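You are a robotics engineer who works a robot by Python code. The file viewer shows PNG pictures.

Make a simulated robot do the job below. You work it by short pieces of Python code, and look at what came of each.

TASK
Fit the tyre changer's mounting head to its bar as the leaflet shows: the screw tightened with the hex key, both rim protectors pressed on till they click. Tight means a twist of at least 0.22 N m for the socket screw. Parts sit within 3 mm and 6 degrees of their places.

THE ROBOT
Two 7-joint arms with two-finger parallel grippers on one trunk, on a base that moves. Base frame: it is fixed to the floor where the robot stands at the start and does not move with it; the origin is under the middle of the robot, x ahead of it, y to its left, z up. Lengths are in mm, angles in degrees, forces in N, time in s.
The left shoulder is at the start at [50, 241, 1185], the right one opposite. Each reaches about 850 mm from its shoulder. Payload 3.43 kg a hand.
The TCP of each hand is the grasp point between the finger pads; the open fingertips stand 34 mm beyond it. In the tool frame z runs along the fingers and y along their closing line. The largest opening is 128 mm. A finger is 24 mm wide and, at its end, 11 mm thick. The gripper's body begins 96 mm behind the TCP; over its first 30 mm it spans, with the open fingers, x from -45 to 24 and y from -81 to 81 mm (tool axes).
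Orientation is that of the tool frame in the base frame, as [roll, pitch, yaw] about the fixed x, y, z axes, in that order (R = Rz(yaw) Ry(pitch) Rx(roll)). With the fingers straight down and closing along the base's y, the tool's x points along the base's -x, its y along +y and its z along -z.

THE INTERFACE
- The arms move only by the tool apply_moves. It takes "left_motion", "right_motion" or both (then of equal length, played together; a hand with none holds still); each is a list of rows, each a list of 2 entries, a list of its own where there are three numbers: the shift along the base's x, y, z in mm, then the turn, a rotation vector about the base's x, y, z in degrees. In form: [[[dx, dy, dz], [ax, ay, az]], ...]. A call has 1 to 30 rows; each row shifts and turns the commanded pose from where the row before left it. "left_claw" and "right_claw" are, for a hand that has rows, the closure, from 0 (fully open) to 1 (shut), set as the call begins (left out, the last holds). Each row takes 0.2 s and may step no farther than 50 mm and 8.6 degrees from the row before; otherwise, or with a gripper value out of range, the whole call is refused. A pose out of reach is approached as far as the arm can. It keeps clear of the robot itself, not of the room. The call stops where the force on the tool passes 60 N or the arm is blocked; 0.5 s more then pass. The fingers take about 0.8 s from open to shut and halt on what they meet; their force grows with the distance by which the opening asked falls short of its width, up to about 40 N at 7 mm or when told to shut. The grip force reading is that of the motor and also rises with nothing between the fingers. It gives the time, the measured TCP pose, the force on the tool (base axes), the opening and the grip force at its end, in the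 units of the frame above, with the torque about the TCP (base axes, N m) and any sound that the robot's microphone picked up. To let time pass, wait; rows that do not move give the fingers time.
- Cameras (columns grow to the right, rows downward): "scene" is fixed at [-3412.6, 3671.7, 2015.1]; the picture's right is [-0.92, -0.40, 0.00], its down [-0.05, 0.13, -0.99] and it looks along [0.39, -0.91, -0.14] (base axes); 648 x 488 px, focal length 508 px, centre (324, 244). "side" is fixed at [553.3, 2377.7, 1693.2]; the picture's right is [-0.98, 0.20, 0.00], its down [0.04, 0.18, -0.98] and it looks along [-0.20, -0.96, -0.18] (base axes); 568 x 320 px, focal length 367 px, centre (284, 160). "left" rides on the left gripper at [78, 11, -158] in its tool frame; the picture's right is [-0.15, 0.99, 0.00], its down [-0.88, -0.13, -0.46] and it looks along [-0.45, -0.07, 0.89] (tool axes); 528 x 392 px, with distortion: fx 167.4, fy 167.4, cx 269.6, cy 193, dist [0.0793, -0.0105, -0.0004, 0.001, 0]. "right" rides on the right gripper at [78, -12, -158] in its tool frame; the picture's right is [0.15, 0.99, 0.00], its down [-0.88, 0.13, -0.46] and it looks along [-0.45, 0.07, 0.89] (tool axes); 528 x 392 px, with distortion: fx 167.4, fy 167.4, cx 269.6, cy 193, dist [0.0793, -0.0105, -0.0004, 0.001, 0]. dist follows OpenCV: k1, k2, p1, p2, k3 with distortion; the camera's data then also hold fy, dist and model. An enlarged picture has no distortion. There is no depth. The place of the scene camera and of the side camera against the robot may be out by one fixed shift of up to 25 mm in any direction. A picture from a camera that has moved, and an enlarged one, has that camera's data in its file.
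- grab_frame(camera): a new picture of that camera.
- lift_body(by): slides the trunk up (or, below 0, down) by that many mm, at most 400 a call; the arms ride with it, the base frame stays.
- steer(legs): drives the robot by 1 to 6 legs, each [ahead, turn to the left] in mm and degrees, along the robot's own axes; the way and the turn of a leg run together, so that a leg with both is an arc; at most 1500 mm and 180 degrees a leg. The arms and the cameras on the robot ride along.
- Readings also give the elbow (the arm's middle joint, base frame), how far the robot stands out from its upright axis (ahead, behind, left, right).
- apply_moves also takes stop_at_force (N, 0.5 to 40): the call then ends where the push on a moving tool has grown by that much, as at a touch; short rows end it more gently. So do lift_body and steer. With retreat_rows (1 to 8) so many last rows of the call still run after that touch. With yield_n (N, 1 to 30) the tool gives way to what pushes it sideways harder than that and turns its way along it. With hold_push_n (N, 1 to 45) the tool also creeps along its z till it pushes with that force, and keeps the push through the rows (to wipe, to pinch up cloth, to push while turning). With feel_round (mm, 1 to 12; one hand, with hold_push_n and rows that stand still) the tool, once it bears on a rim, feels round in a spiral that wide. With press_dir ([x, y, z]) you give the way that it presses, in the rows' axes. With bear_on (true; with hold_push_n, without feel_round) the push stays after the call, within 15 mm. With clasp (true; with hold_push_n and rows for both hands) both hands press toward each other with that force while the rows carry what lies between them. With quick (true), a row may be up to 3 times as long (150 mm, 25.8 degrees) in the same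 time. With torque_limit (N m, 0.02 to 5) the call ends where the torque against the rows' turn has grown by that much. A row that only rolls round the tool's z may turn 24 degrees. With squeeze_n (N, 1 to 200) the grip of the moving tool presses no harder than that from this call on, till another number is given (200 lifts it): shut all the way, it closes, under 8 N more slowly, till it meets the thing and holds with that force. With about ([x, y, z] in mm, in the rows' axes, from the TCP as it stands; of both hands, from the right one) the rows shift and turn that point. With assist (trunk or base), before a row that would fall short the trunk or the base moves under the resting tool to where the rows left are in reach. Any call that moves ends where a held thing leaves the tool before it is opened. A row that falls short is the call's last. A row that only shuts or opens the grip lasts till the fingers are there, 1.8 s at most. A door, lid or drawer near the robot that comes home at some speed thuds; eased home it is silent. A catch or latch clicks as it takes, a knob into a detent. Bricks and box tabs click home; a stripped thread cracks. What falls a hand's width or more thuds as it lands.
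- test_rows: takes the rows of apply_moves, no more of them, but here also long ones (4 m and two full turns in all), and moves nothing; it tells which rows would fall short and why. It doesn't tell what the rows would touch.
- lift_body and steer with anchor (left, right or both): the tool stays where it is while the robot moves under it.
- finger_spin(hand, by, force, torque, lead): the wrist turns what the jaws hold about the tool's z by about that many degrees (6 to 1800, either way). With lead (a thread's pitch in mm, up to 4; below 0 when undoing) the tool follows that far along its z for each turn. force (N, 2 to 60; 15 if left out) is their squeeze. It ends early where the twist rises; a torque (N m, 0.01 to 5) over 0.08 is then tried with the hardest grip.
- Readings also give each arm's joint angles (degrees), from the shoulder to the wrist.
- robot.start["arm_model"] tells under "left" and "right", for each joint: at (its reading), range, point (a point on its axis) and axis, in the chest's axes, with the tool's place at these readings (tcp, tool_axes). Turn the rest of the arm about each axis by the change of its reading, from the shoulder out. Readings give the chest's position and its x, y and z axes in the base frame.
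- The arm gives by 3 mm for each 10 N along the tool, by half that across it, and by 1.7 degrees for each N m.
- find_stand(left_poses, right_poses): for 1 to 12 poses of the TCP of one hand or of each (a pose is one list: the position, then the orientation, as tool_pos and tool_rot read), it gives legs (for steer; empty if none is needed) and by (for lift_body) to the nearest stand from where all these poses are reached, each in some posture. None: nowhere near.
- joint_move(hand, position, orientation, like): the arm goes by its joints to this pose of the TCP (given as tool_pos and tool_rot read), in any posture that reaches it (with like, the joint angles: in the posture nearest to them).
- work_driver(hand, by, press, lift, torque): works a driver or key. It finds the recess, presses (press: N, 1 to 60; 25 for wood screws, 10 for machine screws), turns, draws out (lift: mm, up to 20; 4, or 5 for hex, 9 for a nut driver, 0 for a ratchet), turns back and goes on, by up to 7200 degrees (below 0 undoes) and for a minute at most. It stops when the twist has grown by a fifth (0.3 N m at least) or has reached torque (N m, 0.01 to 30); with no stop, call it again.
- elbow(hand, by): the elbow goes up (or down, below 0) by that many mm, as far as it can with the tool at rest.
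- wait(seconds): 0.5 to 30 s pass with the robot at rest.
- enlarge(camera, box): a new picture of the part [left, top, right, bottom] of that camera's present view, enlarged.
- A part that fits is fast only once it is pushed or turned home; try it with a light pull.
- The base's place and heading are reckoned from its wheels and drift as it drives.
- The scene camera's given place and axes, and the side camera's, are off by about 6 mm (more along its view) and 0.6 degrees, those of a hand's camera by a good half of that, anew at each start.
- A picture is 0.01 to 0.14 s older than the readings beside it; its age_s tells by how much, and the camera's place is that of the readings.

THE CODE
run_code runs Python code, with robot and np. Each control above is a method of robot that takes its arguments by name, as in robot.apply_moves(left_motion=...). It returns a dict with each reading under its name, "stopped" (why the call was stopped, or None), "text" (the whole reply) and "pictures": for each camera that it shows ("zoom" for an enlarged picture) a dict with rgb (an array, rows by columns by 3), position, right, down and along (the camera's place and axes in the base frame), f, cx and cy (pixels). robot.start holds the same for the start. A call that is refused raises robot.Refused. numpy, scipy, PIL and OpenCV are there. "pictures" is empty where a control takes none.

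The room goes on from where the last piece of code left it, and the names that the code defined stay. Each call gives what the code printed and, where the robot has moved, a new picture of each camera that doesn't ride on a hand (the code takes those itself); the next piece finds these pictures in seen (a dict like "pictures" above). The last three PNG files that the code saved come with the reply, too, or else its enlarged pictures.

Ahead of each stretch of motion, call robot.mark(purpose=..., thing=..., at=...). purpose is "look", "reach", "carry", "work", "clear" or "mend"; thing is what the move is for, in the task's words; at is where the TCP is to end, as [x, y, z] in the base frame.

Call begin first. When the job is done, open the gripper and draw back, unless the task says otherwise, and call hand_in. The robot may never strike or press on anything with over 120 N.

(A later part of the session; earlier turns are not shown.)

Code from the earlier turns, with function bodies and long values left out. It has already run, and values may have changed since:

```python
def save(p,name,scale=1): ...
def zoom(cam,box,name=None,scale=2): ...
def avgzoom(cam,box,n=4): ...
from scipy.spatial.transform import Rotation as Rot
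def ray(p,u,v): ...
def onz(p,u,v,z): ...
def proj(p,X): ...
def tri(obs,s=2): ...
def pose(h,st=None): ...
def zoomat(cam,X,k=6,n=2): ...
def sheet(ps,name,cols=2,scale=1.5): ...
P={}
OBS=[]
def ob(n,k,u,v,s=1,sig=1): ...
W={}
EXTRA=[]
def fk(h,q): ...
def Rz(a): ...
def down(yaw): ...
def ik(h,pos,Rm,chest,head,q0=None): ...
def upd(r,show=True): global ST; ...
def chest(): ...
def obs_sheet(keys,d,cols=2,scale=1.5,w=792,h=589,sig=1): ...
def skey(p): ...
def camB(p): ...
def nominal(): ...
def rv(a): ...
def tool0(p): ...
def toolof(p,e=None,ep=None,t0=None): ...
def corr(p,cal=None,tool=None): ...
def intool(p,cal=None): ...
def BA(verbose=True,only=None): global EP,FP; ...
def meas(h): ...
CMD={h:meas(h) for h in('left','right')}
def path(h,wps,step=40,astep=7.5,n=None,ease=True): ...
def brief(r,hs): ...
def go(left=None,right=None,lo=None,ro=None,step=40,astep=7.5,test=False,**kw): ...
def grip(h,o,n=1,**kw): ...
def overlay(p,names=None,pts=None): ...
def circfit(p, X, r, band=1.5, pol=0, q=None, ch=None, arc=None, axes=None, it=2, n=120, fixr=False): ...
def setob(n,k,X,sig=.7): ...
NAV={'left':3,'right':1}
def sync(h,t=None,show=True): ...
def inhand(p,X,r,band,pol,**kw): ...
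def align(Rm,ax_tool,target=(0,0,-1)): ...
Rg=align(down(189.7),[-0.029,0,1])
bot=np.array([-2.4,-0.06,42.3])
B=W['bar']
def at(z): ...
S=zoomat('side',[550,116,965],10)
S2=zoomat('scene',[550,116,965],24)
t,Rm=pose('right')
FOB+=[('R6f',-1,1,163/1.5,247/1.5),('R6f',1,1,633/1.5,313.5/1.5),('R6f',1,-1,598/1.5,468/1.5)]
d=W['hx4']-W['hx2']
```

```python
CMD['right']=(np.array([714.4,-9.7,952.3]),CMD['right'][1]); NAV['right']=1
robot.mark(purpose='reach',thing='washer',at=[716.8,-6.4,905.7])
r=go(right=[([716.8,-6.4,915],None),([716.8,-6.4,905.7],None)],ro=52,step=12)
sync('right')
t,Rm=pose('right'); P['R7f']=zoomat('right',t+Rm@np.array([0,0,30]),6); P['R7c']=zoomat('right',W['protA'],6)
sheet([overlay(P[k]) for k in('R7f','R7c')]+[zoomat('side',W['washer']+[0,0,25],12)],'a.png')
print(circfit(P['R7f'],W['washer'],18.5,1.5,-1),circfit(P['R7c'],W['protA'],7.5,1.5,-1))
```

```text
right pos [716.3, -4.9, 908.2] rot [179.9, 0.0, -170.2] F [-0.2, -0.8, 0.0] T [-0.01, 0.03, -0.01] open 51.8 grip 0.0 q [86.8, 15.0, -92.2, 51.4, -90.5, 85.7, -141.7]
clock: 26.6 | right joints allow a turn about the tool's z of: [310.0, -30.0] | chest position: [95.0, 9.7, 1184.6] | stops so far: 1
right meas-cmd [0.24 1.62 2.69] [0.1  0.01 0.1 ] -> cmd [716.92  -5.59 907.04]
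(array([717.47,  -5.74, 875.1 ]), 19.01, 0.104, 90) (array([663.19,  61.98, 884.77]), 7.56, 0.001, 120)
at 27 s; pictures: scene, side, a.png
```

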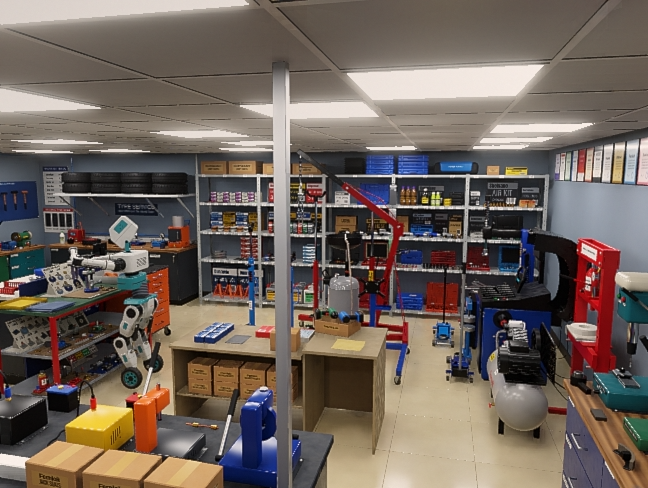

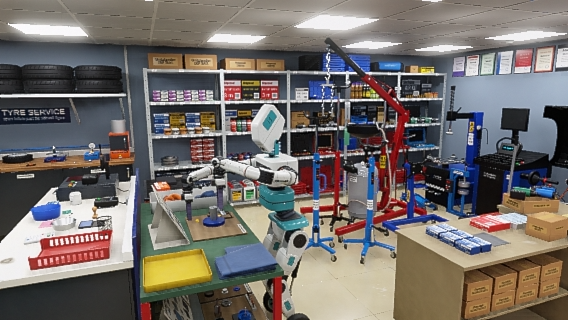

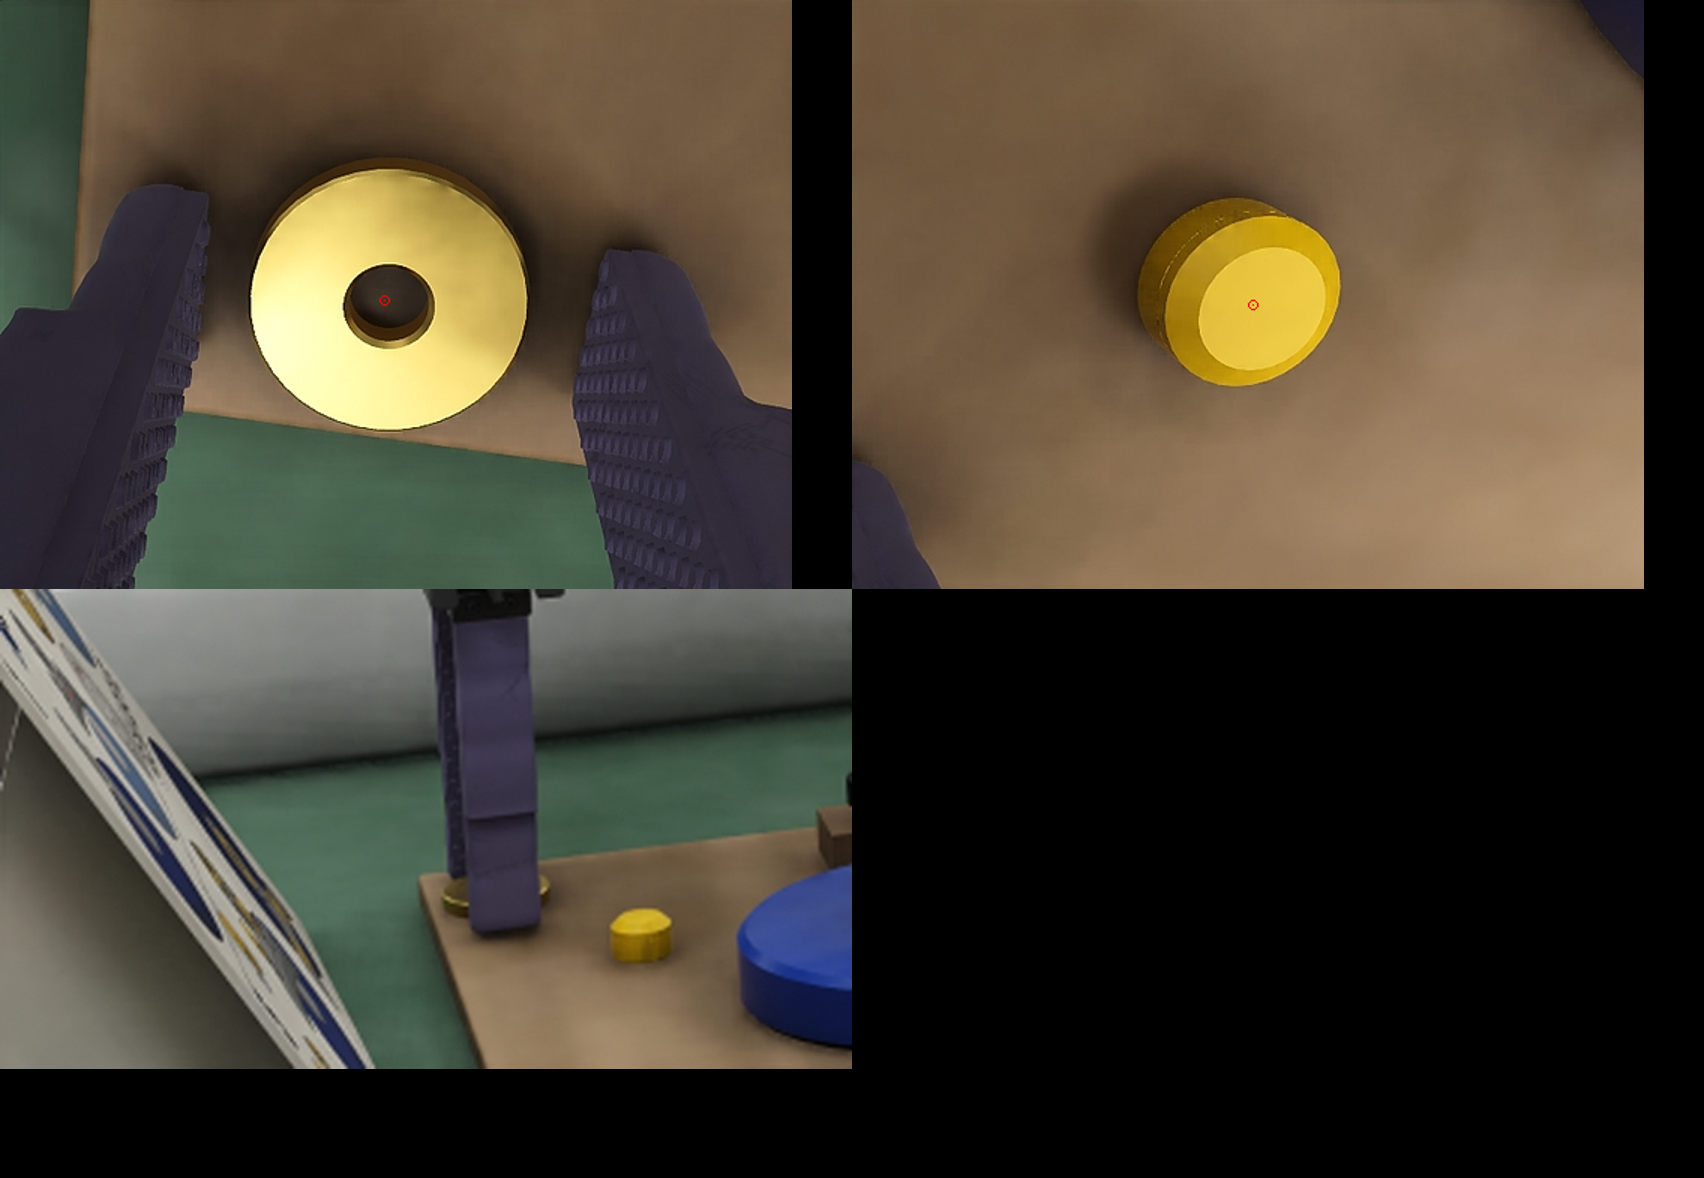

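```python
r=grip('right',0,squeeze_n=20)
t,Rm=pose('right'); P['R8f']=zoomat('right',t+Rm@np.array([0,0,30]),6)
print(inhand(P['R8f'],[0,0,30.5],6,1.2,1))
if 34<r['right_opening']<40:
    B=W['bar']
    robot.mark(purpose='carry',thing='washer',at=[B[0],B[1],1016])
    r=go(right=[([712,-3,965],None),([650,45,1035],None),([B[0],B[1],1030],None)])
    sync('right')
    t,Rm=pose('right'); P['R9f']=zoomat('right',t+Rm@np.array([0,0,35]),6); P['R9g']=zoomat('right',t+Rm@np.array([25,0,45]),4.5)
    P['L9']=zoomat('left',[550,116,990],6)
    sheet([overlay(P[k]) for k in('R8f','R9f','R9g','L9')],'a.png'); sheet([zoomat('side',B+[0,0,10],14),zoomat('scene',B+[0,0,10],30)],'b.png')
    print(inhand(P['R9f'],[0,0,30.5],6,1.2,1))
```

```text
right pos [716.3, -4.8, 908.1] rot [179.9, 0.0, -170.2] F [-0.6, 0.4, 0.3] T [0.03, -0.01, -0.02] open 36.8 grip 18.1 q [86.8, 15.0, -92.2, 51.4, -90.5, 85.7, -141.7]
clock: 27.9 | right joints allow a turn about the tool's z of: [310.0, -30.0] | chest position: [95.0, 9.7, 1184.6] | stops so far: 1
(array([ 0.55, -0.14, 30.5 ]), 6.15, 0.004, 120)
right pos [562.1, 117.9, 1030.9] rot [180.0, 0.0, -170.2] F [0.6, 0.6, -0.6] T [-0.02, -0.01, -0.02] open 36.8 grip 17.1 q [99.1, 7.3, -87.4, 76.4, -82.1, 95.7, -108.6]
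clock: 30.1 | right joints allow a turn about the tool's z of: [310.0, -60.0] | chest position: [95.4, 8.9, 1184.1] | stops so far: 1
right meas-cmd [2.67 1.46 1.36] [-0.07 -0.01  0.04] -> cmd [ 560.02  116.38 1030.45]
(array([ 0.55, -0.14, 30.5 ]), 6.15, 0.002, 120)
at 30 s; pictures: scene, side, a.png, b.png
```

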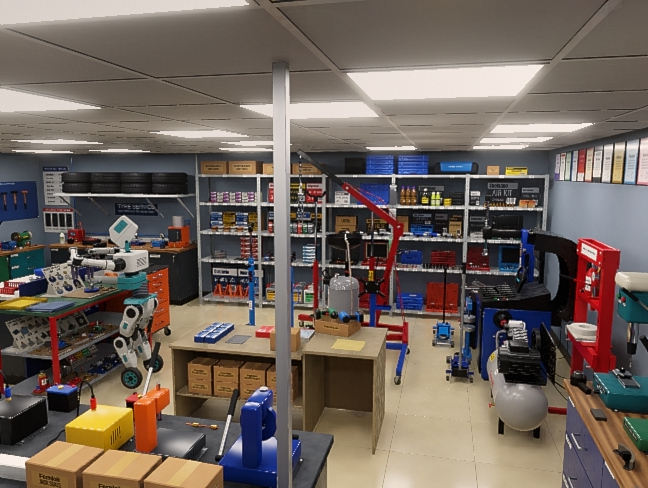

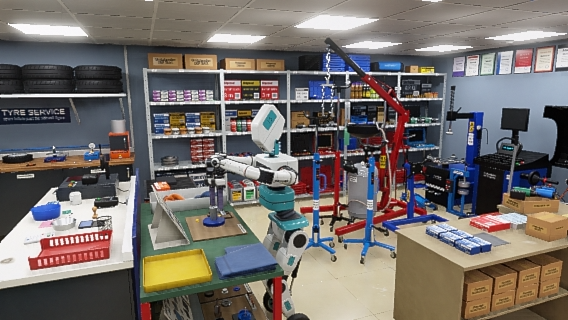

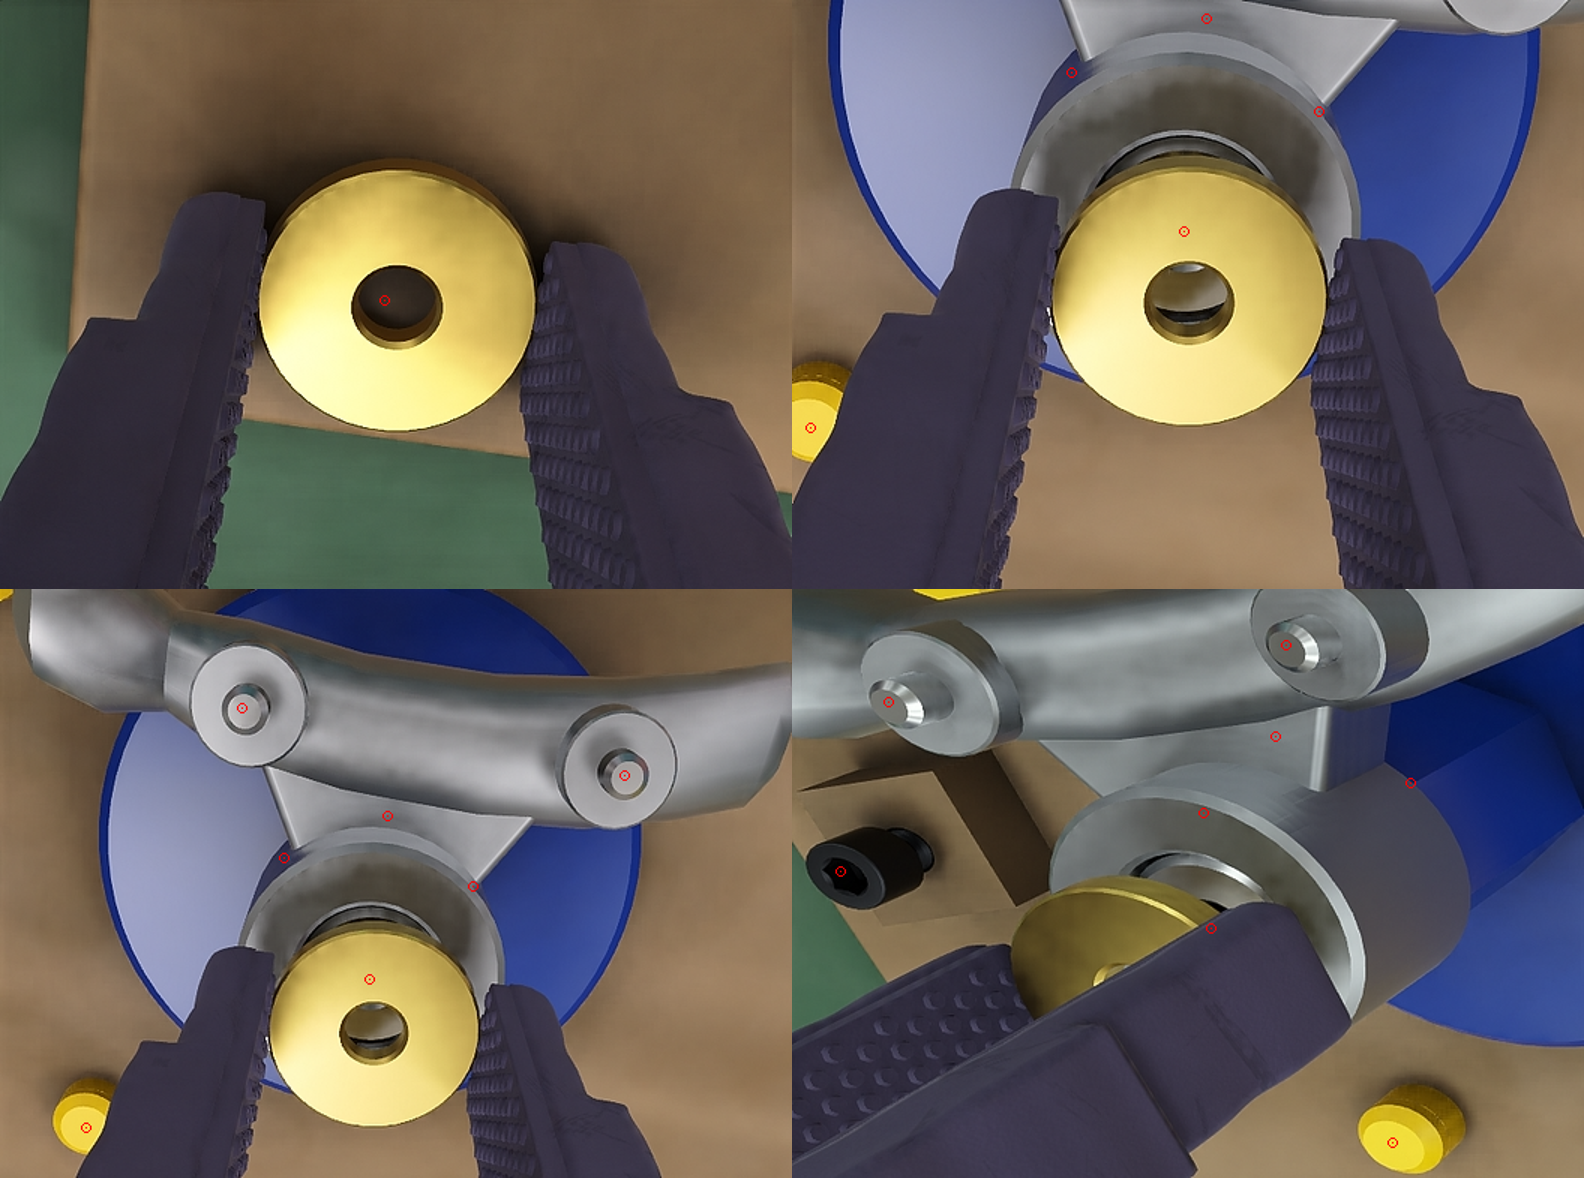

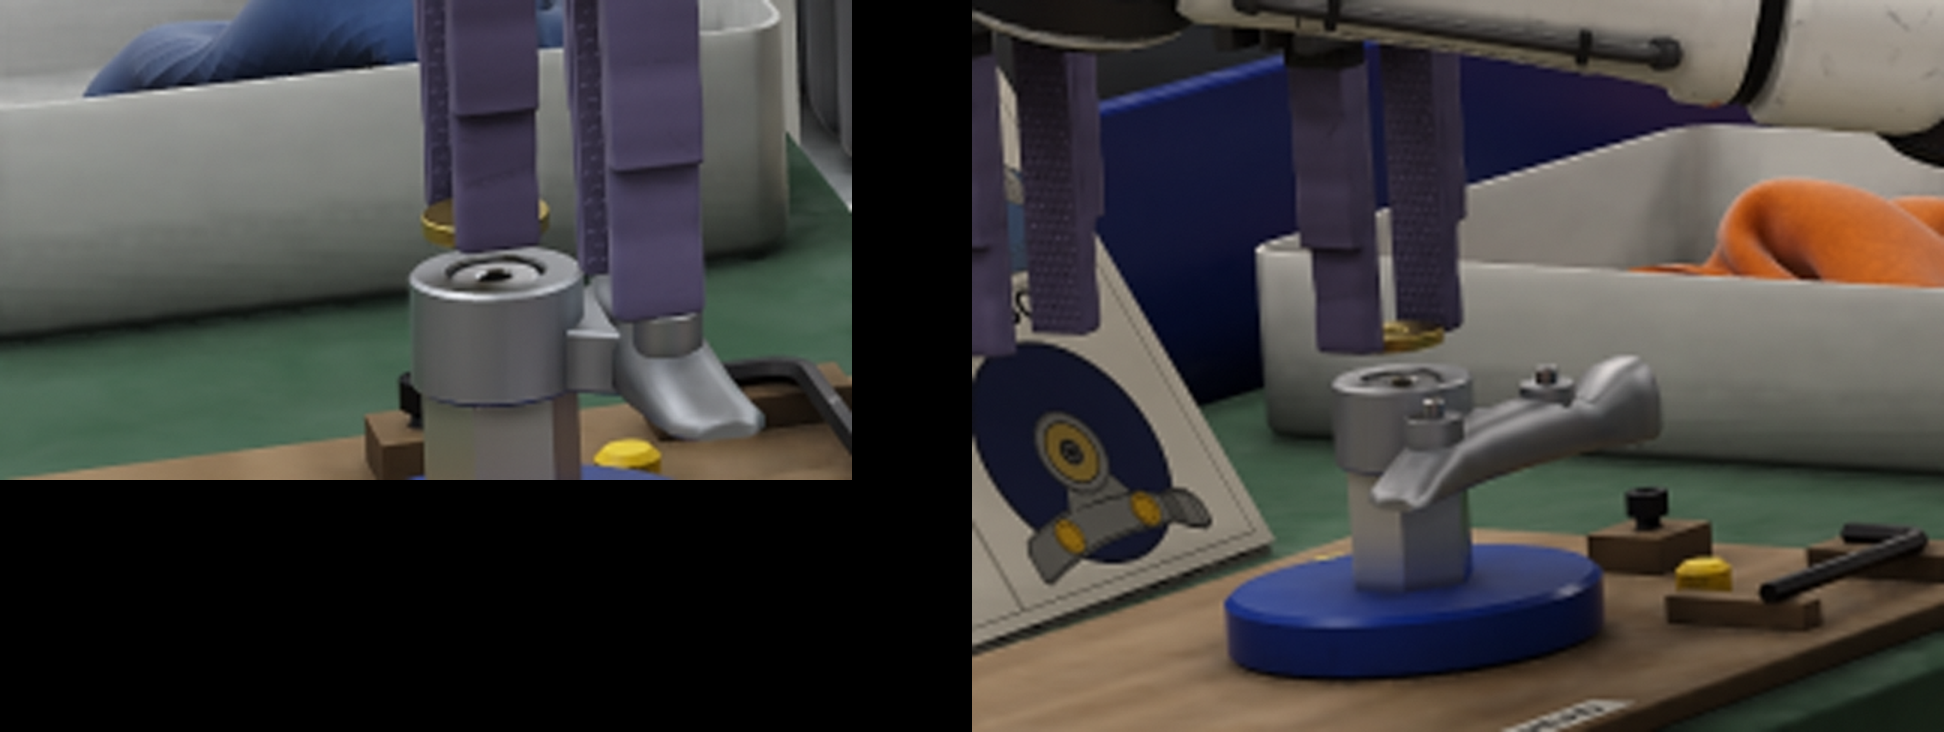

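```python
import inspect
obs_sheet(('R8f','R9f','R9g','L9'),{'st1':[(245.5,711)],'st2':[(626.5,778)]})
print(circfit(P['R9g'],W['st1'],2.87,.9,-1),circfit(P['R9g'],W['st2'],2.87,.9,-1))
setob('protA','R7c',circfit(P['R7c'],W['protA'],7.5,1.5,-1)[0]); setob('washer','R7f',circfit(P['R7f'],W['washer'],6.15,1.5,1)[0])
W['base']=np.array([559.2,116,896.]); W['btop']=W['bar']+[0,0,1]
for k,a in(('L0bar',(60,300)),('R1bar',(170,300)),('L4f',(130,280)),('R9g',(60,300)),('L5f',(60,300)),('R4',(110,280))):
    c=circfit(P[k],W['base'],67.1,1.2,-1,arc=a,fixr=True); print(k,c); setob('base',k,c[0],1)
for k,a in(('L5f',None),('L6',None),('R9f',(110,250))):
    c=circfit(P[k],W['btop'],24.5,.9,0,arc=a,fixr=True); c2=circfit(P[k],W['btop'],15.4,.7,0,arc=a if a is None else (140,240),fixr=True); print(k,c,c2); setob('btop',k,c[0],1.2)
EXTRA.append(lambda w:list((w['base']-w['bar'])[:2]/.15)+list((w['btop']-w['bar'])[:2]/.4))
BA(only=('bar','base','btop','washer','protA','protB','screw','st1','st2','lab2','k8'))
t,Rm=toolof(P['R9f']); print(t,CMD['right'][0],'washer',t+Rm@np.array([.55,-.14,30.5])); print('R7',toolof(P['R7f'])[0])
```

```text
(array([518.92,  79.77, 981.58]), 2.84, 0.005, 112) (array([508.54, 146.9 , 982.05]), 2.85, 0.006, 120)
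L0bar (array([559.22, 115.91, 896.  ]), 67.1, 0.042, 119)
R1bar (array([559.3 , 116.24, 896.  ]), 67.1, 0.039, 114)
L4f (array([558.93, 116.15, 896.  ]), 67.1, 0.036, 38)
R9g (array([558.62, 115.92, 896.  ]), 67.1, 0.175, 45)
L5f (array([558.84, 115.97, 896.  ]), 67.1, 0.134, 52)
R4 (array([558.13, 116.3 , 896.  ]), 67.1, 0.035, 72)
L5f (array([559.05, 115.43, 980.62]), 24.5, 0.073, 100) (array([558.95, 115.43, 980.62]), 15.4, 0.03, 99)
L6 (array([559.06, 115.2 , 980.62]), 24.5, 0.167, 71) (array([559.11, 115.1 , 980.62]), 15.4, 0.113, 84)
R9f (array([558.77, 115.61, 980.62]), 24.5, 0.041, 96) (array([559.66, 115.8 , 980.62]), 15.4, 0.084, 102)
  big boss z2 [-0.1   2.36]
left [ 0.31 -1.32  4.94  0.12 -0.01  0.22] [0.31 0.54 1.16 0.08 0.08 0.06]
right [-0.83 -1.19  0.24 -0.03  0.12  0.15] [0.33 0.56 1.16 0.09 0.08 0.07]
FP [11.69  0.65 33.64] EP [-1.11 -0.13 -0.22] cost 46.1 nobs 107
bar [558.98 116.08 979.95] [0.35 0.24 1.22]
base [558.91 116.11 896.6 ] [0.37 0.25 1.35]
btop [558.76 115.67 981.21] [0.38 0.28 1.26]
k8 [452.47  -9.31 890.98] [0.41 0.34 1.27]
lab2 [415.22 163.42 871.11] [0.37 0.31 1.26]
protA [662.93  61.04 885.31] [0.42 0.34 1.31]
protB [519.48   5.35 884.95] [0.42 0.32 1.27]
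screw [581.42 -27.02 903.35] [0.41 0.31 1.28]
st1 [518.51  79.94 982.1 ] [0.37 0.32 1.27]
st2 [508.44 146.61 982.42] [0.35 0.27 1.23]
washer [717.12  -6.17 875.8 ] [0.61 0.34 1.6 ]
[ 561.73  117.38 1031.54] [ 560.02  116.38 1030.45] washer [ 561.22  117.15 1001.04]
R7 [716.89  -5.11 907.79]
at 30 s; pictures: none, as the robot has not moved
```

```python
CMD['right']=(toolof(P['R9f'])[0],CMD['right'][1]); NAV['right']=5
c=CMD['right'][0]
r=go(right=[(c+[-2.27,-1.1,-9],None),(c+[-2.27,-1.1,-15.5],None)],step=4)
t,Rm=pose('right'); P['R10f']=zoomat('right',t+Rm@np.array([0,0,33]),6); P['R10g']=zoomat('right',t+Rm@np.array([25,0,33]),4.5)
sheet([overlay(P[k]) for k in('R10f','R10g')]+[zoomat('side',B+[0,0,10],14),zoomat('left',[550,116,990],6)],'a.png')
print(inhand(P['R10f'],[0,0,30.5],6,1.2,1),inhand(P['R10f'],[0,0,35.3],24.5,1,0,fixr=True))
```

```text
right pos [558.4, 117.1, 1018.8] rot [-179.9, 0.1, -170.4] F [0.3, -0.7, 4.3] T [-0.01, -0.01, 0.03] open 36.8 grip 17.9 q [97.9, 7.9, -88.1, 78.3, -83.0, 94.5, -107.4]
clock: 31.4 | right joints allow a turn about the tool's z of: [280.0, -60.0] | chest position: [95.2, 8.7, 1184.2] | stops so far: 1
(array([ 0.58, -0.04, 30.5 ]), 6.18, 0.003, 120) (array([-0.19, -0.34, 35.3 ]), 24.5, 0.039, 63)
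at 31 s; pictures: scene, side, a.png
```

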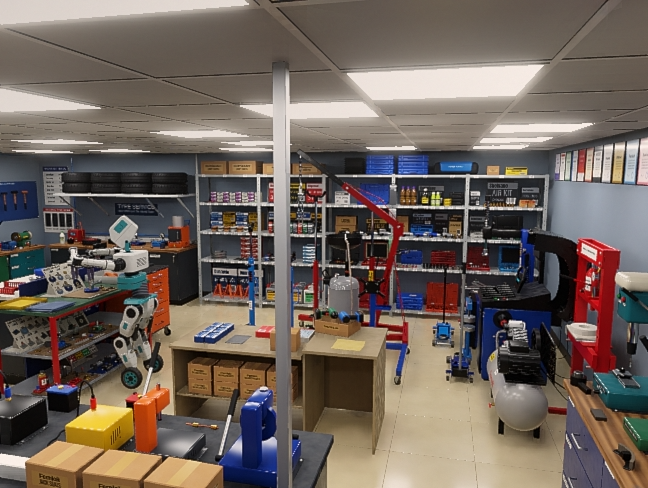

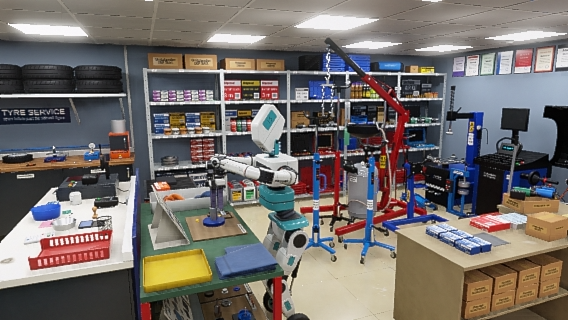

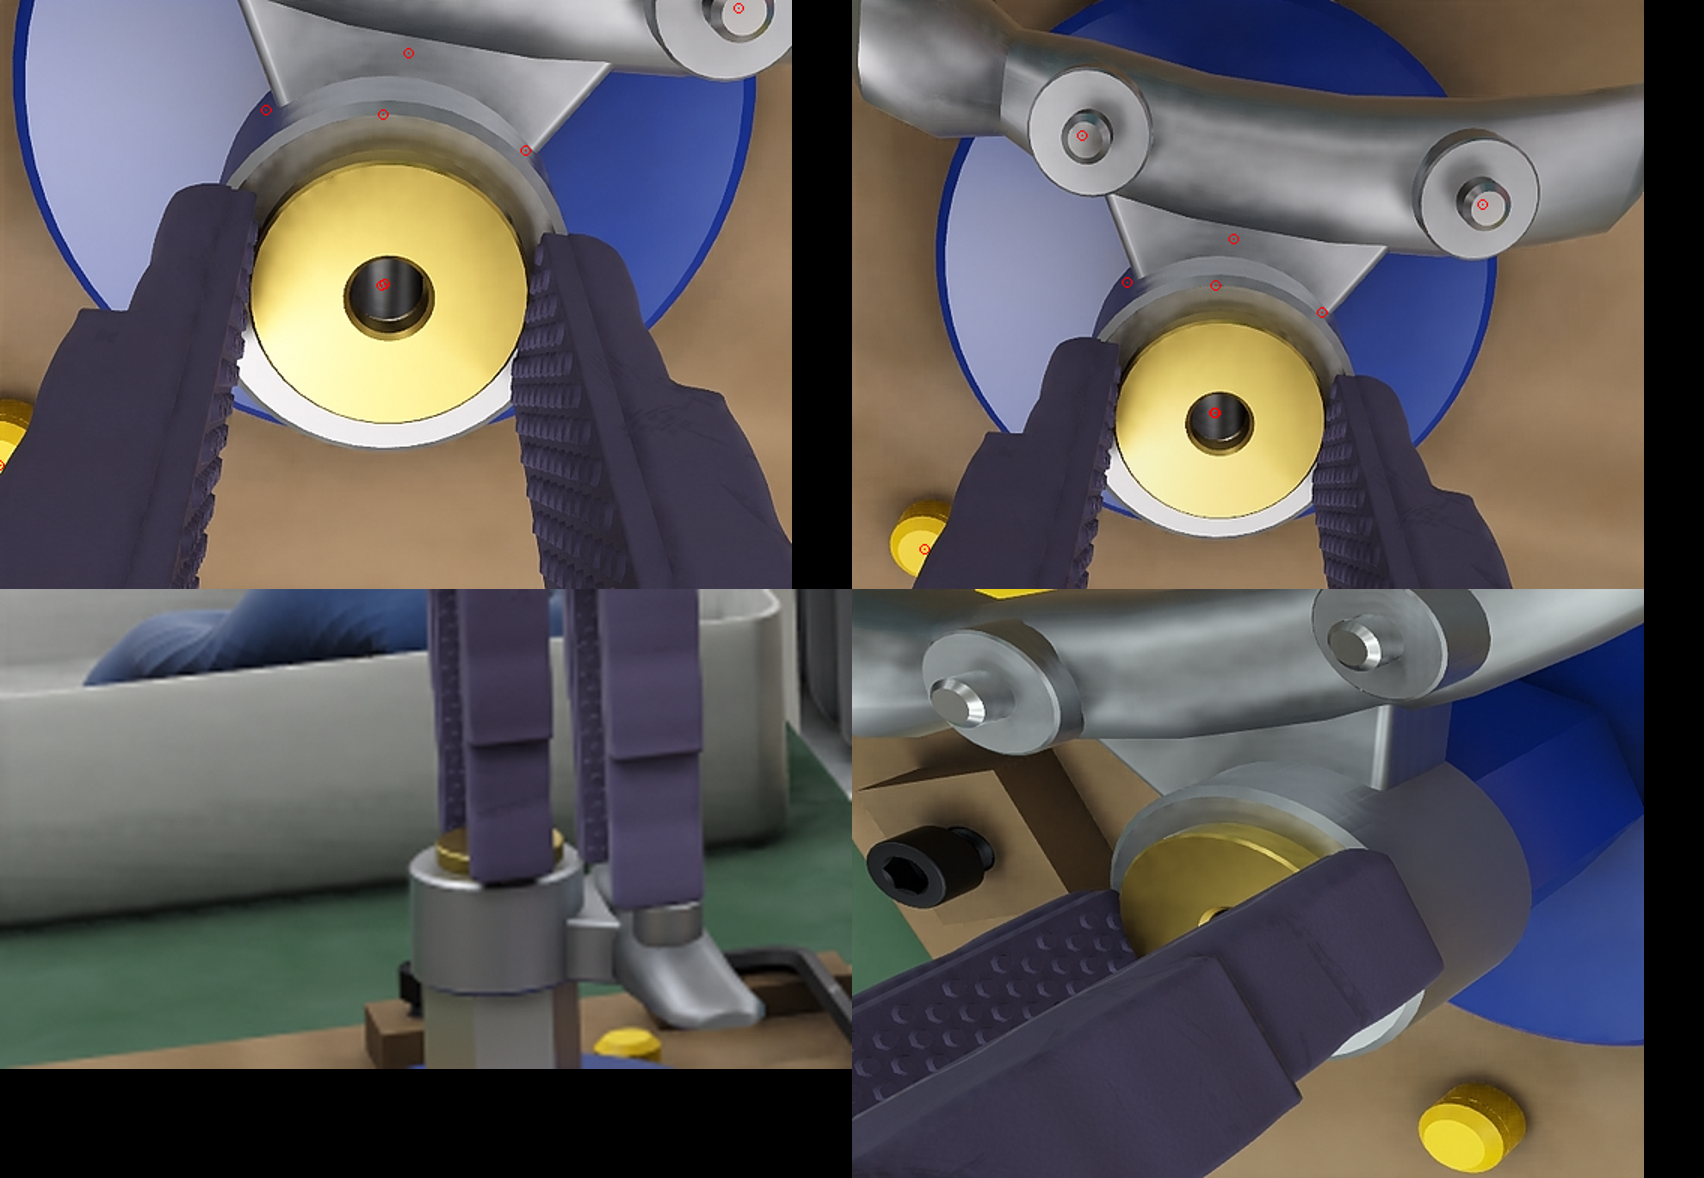

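```python
c=CMD['right'][0]
r=go(right=[(c+[0.9,0.15,0.9],None)],step=4)
robot.mark(purpose='clear',thing='washer',at=[560,110,1045])
r=grip('right',46)
Sx=W['screw']
r=go(right=[(CMD['right'][0]+[0,0,22],None)],step=25)
t,Rm=pose('right'); P['R11f']=zoomat('right',W['bar']+[0,0,5],6); P['R11g']=zoomat('right',W['bar']+[-25,0,0],4.5)
robot.mark(purpose='reach',thing='socket screw',at=[Sx[0],Sx[1],928])
r=go(right=[([572,35,1035],None),([Sx[0],Sx[1],965],None)],ro=34)
sync('right')
t,Rm=pose('right'); P['R12f']=zoomat('right',Sx+[5,0,0],6,4); P['R12g']=zoomat('right',[490,-5,888],3.5); P['L12']=zoomat('left',[550,116,985],6)
sheet([overlay(P[k]) for k in('R11f','L12','R12f','R12g')],'a.png'); sheet([zoomat('side',B+[0,0,10],14),zoomat('scene',Sx+[0,0,10],30)],'b.png')
for k in('R11f','L12'): print(k,circfit(P[k],W['btop']+[0,0,5],6.15,1.5,1),circfit(P[k],W['btop'],24.5,1.2,0,fixr=True))
```

```text
right pos [558.5, 117.2, 1018.7] rot [180.0, 0.1, -170.4] F [-0.5, -0.6, 2.3] T [0.04, -0.04, 0.01] open 36.8 grip 17.6 q [97.9, 7.9, -88.1, 78.3, -83.0, 94.5, -107.5]
clock: 31.8 | right joints allow a turn about the tool's z of: [310.0, -60.0] | chest position: [95.2, 8.8, 1184.1] | stops so far: 1
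right pos [557.0, 115.7, 1016.5] rot [179.9, 0.1, -170.2] F [-0.2, 0.3, 0.8] T [0.01, -0.01, -0.01] open 45.9 grip 0.0 q [97.8, 8.0, -88.1, 78.4, -83.0, 94.4, -107.5]
clock: 32.6 | right joints allow a turn about the tool's z of: [310.0, -60.0] | chest position: [95.3, 8.9, 1184.0] | stops so far: 1
right pos [557.9, 115.7, 1039.5] rot [179.9, 0.1, -170.2] F [0.2, 0.7, 0.0] T [-0.01, -0.01, -0.01] open 45.9 grip 0.1 q [99.8, 7.7, -86.7, 77.2, -81.5, 96.4, -107.9]
clock: 33.3 | right joints allow a turn about the tool's z of: [310.0, -60.0] | chest position: [95.4, 8.9, 1184.1] | stops so far: 1
right pos [578.1, -26.5, 965.6] rot [-179.9, -0.1, -170.2] F [-0.2, -0.2, -0.1] T [-0.01, -0.01, 0.0] open 32.9 grip 0.0 q [92.2, 33.2, -89.7, 97.8, -88.0, 91.4, -113.7]
clock: 35.0 | right joints allow a turn about the tool's z of: [280.0, -50.0] | chest position: [95.3, 8.8, 1184.1] | stops so far: 1
right meas-cmd [-3.36  0.56  0.42] [-0.17  0.11  0.02] -> cmd [580.86 -26.92 965.07]
R11f (array([557.8 , 116.36, 986.21]), 6.2, 0.013, 120) (array([558.93, 116.3 , 981.21]), 24.5, 0.074, 93)
L12 (array([558.03, 115.11, 986.21]), 5.42, 0.054, 94) (array([559.18, 115.28, 981.21]), 24.5, 0.184, 66)
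at 35 s; pictures: scene, side, a.png, b.png
```

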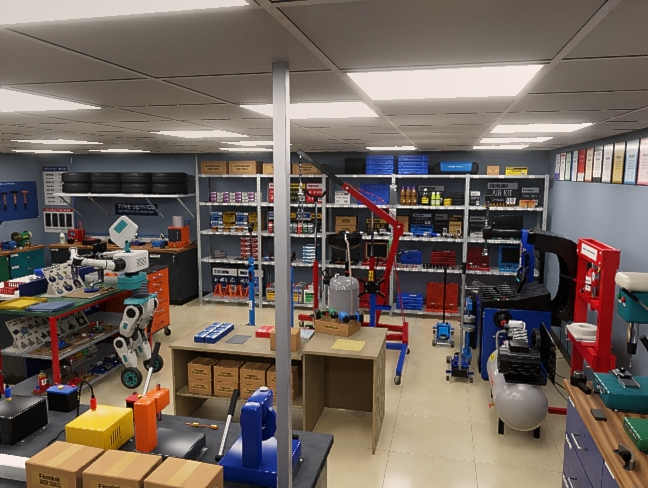

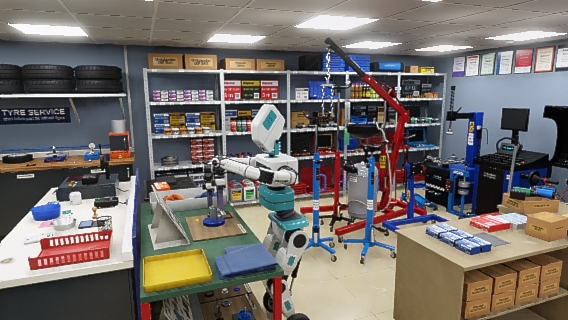

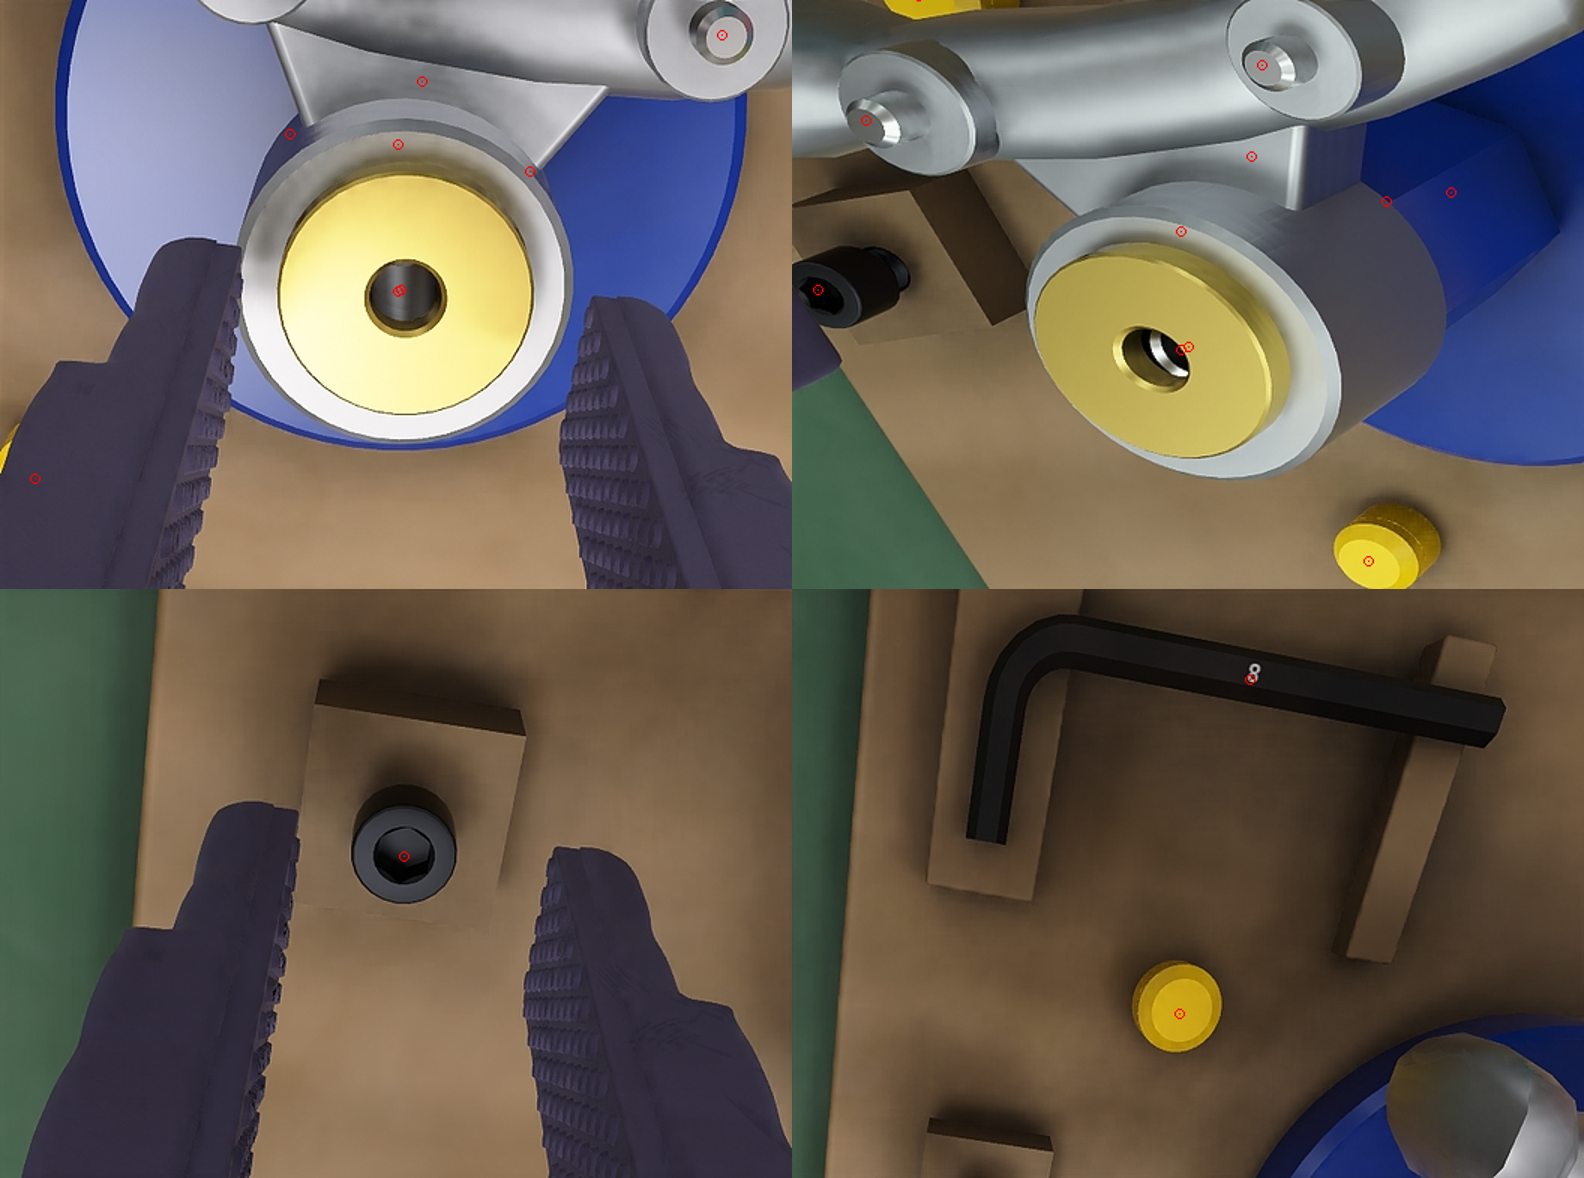

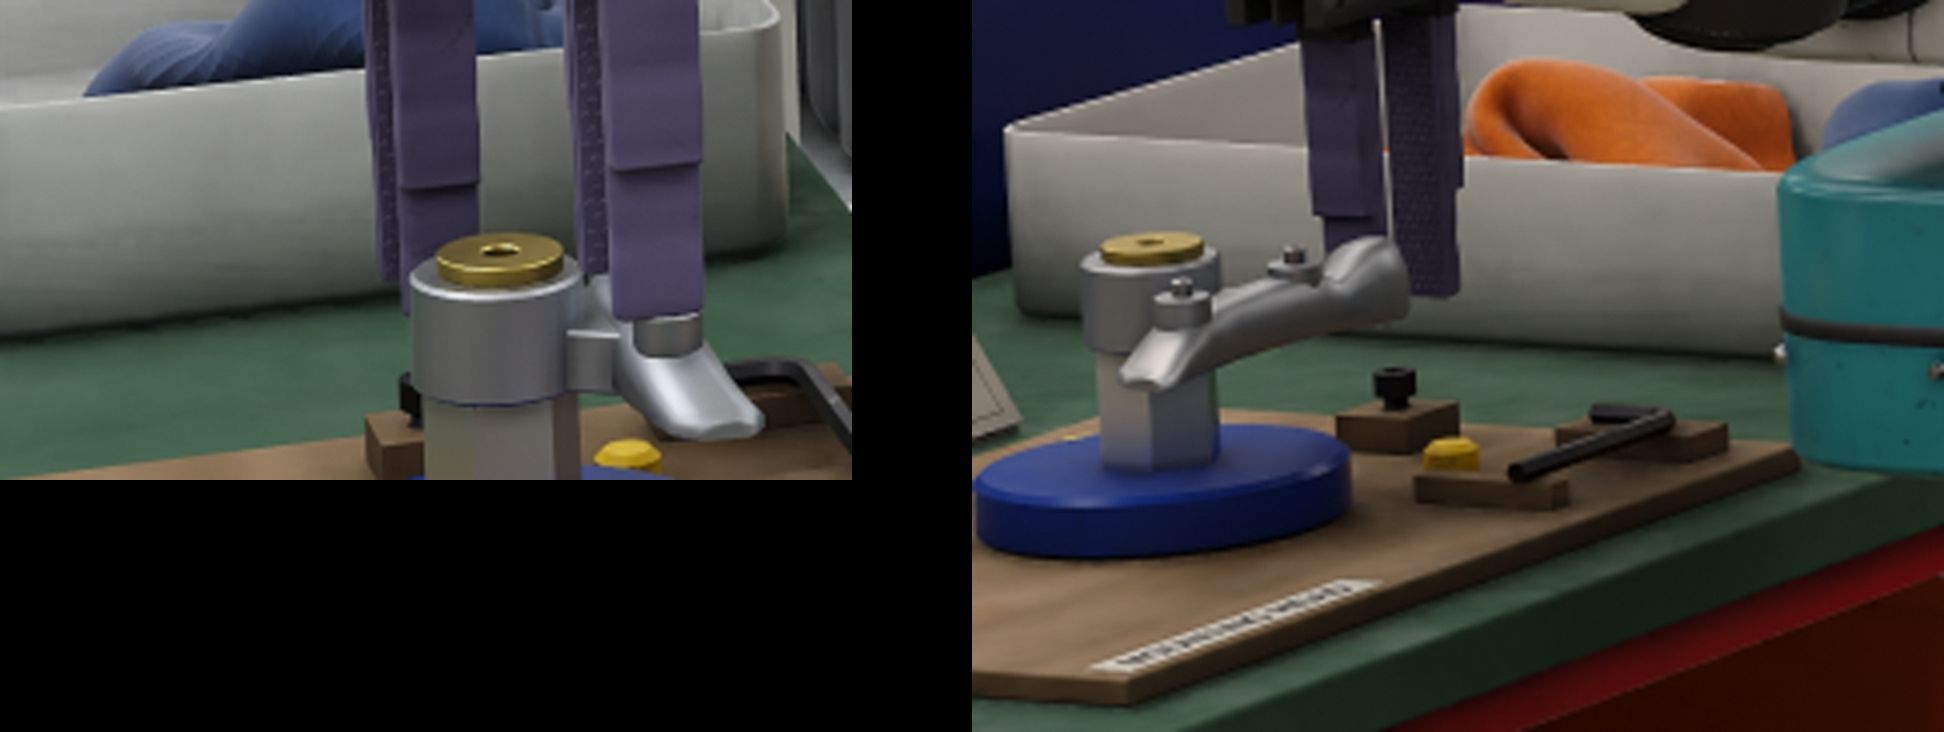

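```python
obs_sheet(('R11f','L12','R12f','R12g'),{'k8':[(1254,673.5)]})
for k in('R12f','R6d','R1key','L1key'):
    a=circfit(P[k],W['screw'],7.6,.7,-1); print(k,a)
    if a[3]>60: setob('screw',k,a[0])
a=circfit(P['R12g'],W['protB'],7.5,1.5,-1); print(a); setob('protB','R12g',a[0])
for n in('st1','st2'): a=circfit(P['R11g'],W[n],2.85,1.2,-1,fixr=True); print(a); setob(n,'R11g',a[0])
a=circfit(P['R11g'],W['base'],67.1,1.5,-1,arc=(60,300),fixr=True); setob('base','R11g',a[0],1)
FOB+=[('R12f',-1,1,298.5/1.5,(810-589)/1.5),('R12f',1,1,555/1.5,(848-589)/1.5)]
BA(only=('bar','btop','protB','screw','st1','st2','k8'))
def fix(h,k): 
    t,Rm=toolof(P[k]); print(h,'vis',t,'cmd',CMD[h][0]); CMD[h]=(t,Rot.from_matrix([Rm,CMD[h][1]]).mean().as_matrix())
fix('right','R12f'); Sx=W['screw']
r=go(right=[([Sx[0],Sx[1],942],None),([Sx[0],Sx[1],Sx[2]+26],None)],step=14)
t,Rm=pose('right'); P['R13f']=zoomat('right',t+Rm@np.array([0,0,28]),6,4); P['R13g']=zoomat('right',[520,-5,888],3.5)
sheet([overlay(P['R13f']),overlay(P['R13g']),zoomat('scene',Sx,30),zoomat('left',Sx,6)],'a.png')
print(inhand(P['R13f'],[0,0,26],7.6,1.5,-1))
```

```text
R12f (array([580.95, -27.2 , 903.35]), 7.75, 0.043, 110)
R6d (array([581.82, -26.88, 903.35]), 7.89, 0.026, 119)
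R1key (array([581.67, -27.  , 903.35]), 7.53, 0.039, 115)
L1key (array([581.56, -26.9 , 903.35]), 8.09, 0.182, 47)
(array([518.36,   5.27, 884.95]), 7.51, 0.031, 120)
(array([518.89,  80.53, 982.1 ]), 2.85, 0.036, 116)
(array([508.57, 147.27, 982.42]), 2.85, 0.037, 120)
  big boss z2 [-0.11  2.39]
left [ 0.37 -1.3   4.69  0.14 -0.02  0.21] [0.31 0.54 1.09 0.08 0.07 0.06]
right [-0.85 -1.19  0.06 -0.05  0.13  0.15] [0.31 0.55 1.1  0.09 0.08 0.07]
FP [11.71  0.71 33.64] EP [-1.12  0.03 -0.23] cost 53.6 nobs 114
bar [558.87 116.16 980.21] [0.33 0.22 1.17]
btop [558.64 115.78 981.51] [0.36 0.26 1.21]
k8 [452.25  -9.15 891.47] [0.37 0.3  1.2 ]
protB [519.21   5.43 885.33] [0.37 0.27 1.21]
screw [581.55 -27.01 903.49] [0.37 0.26 1.22]
st1 [518.45  80.1  982.49] [0.33 0.27 1.21]
st2 [508.3  146.73 982.74] [0.31 0.24 1.18]
right vis [578.84 -26.26 965.15] cmd [580.86 -26.92 965.07]
right pos [581.4, -28.4, 928.9] rot [-179.9, -0.1, -170.2] F [0.4, -0.6, 0.7] T [0.0, -0.01, 0.01] open 32.9 grip 0.1 q [89.8, 33.4, -93.0, 97.4, -90.5, 87.1, -114.2]
clock: 36.2 | right joints allow a turn about the tool's z of: [280.0, -50.0] | chest position: [94.9, 9.0, 1182.4] | stops so far: 1
(array([-0.92,  1.38, 26.  ]), 7.82, 0.052, 111)
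at 36 s; pictures: scene, side, a.png
```

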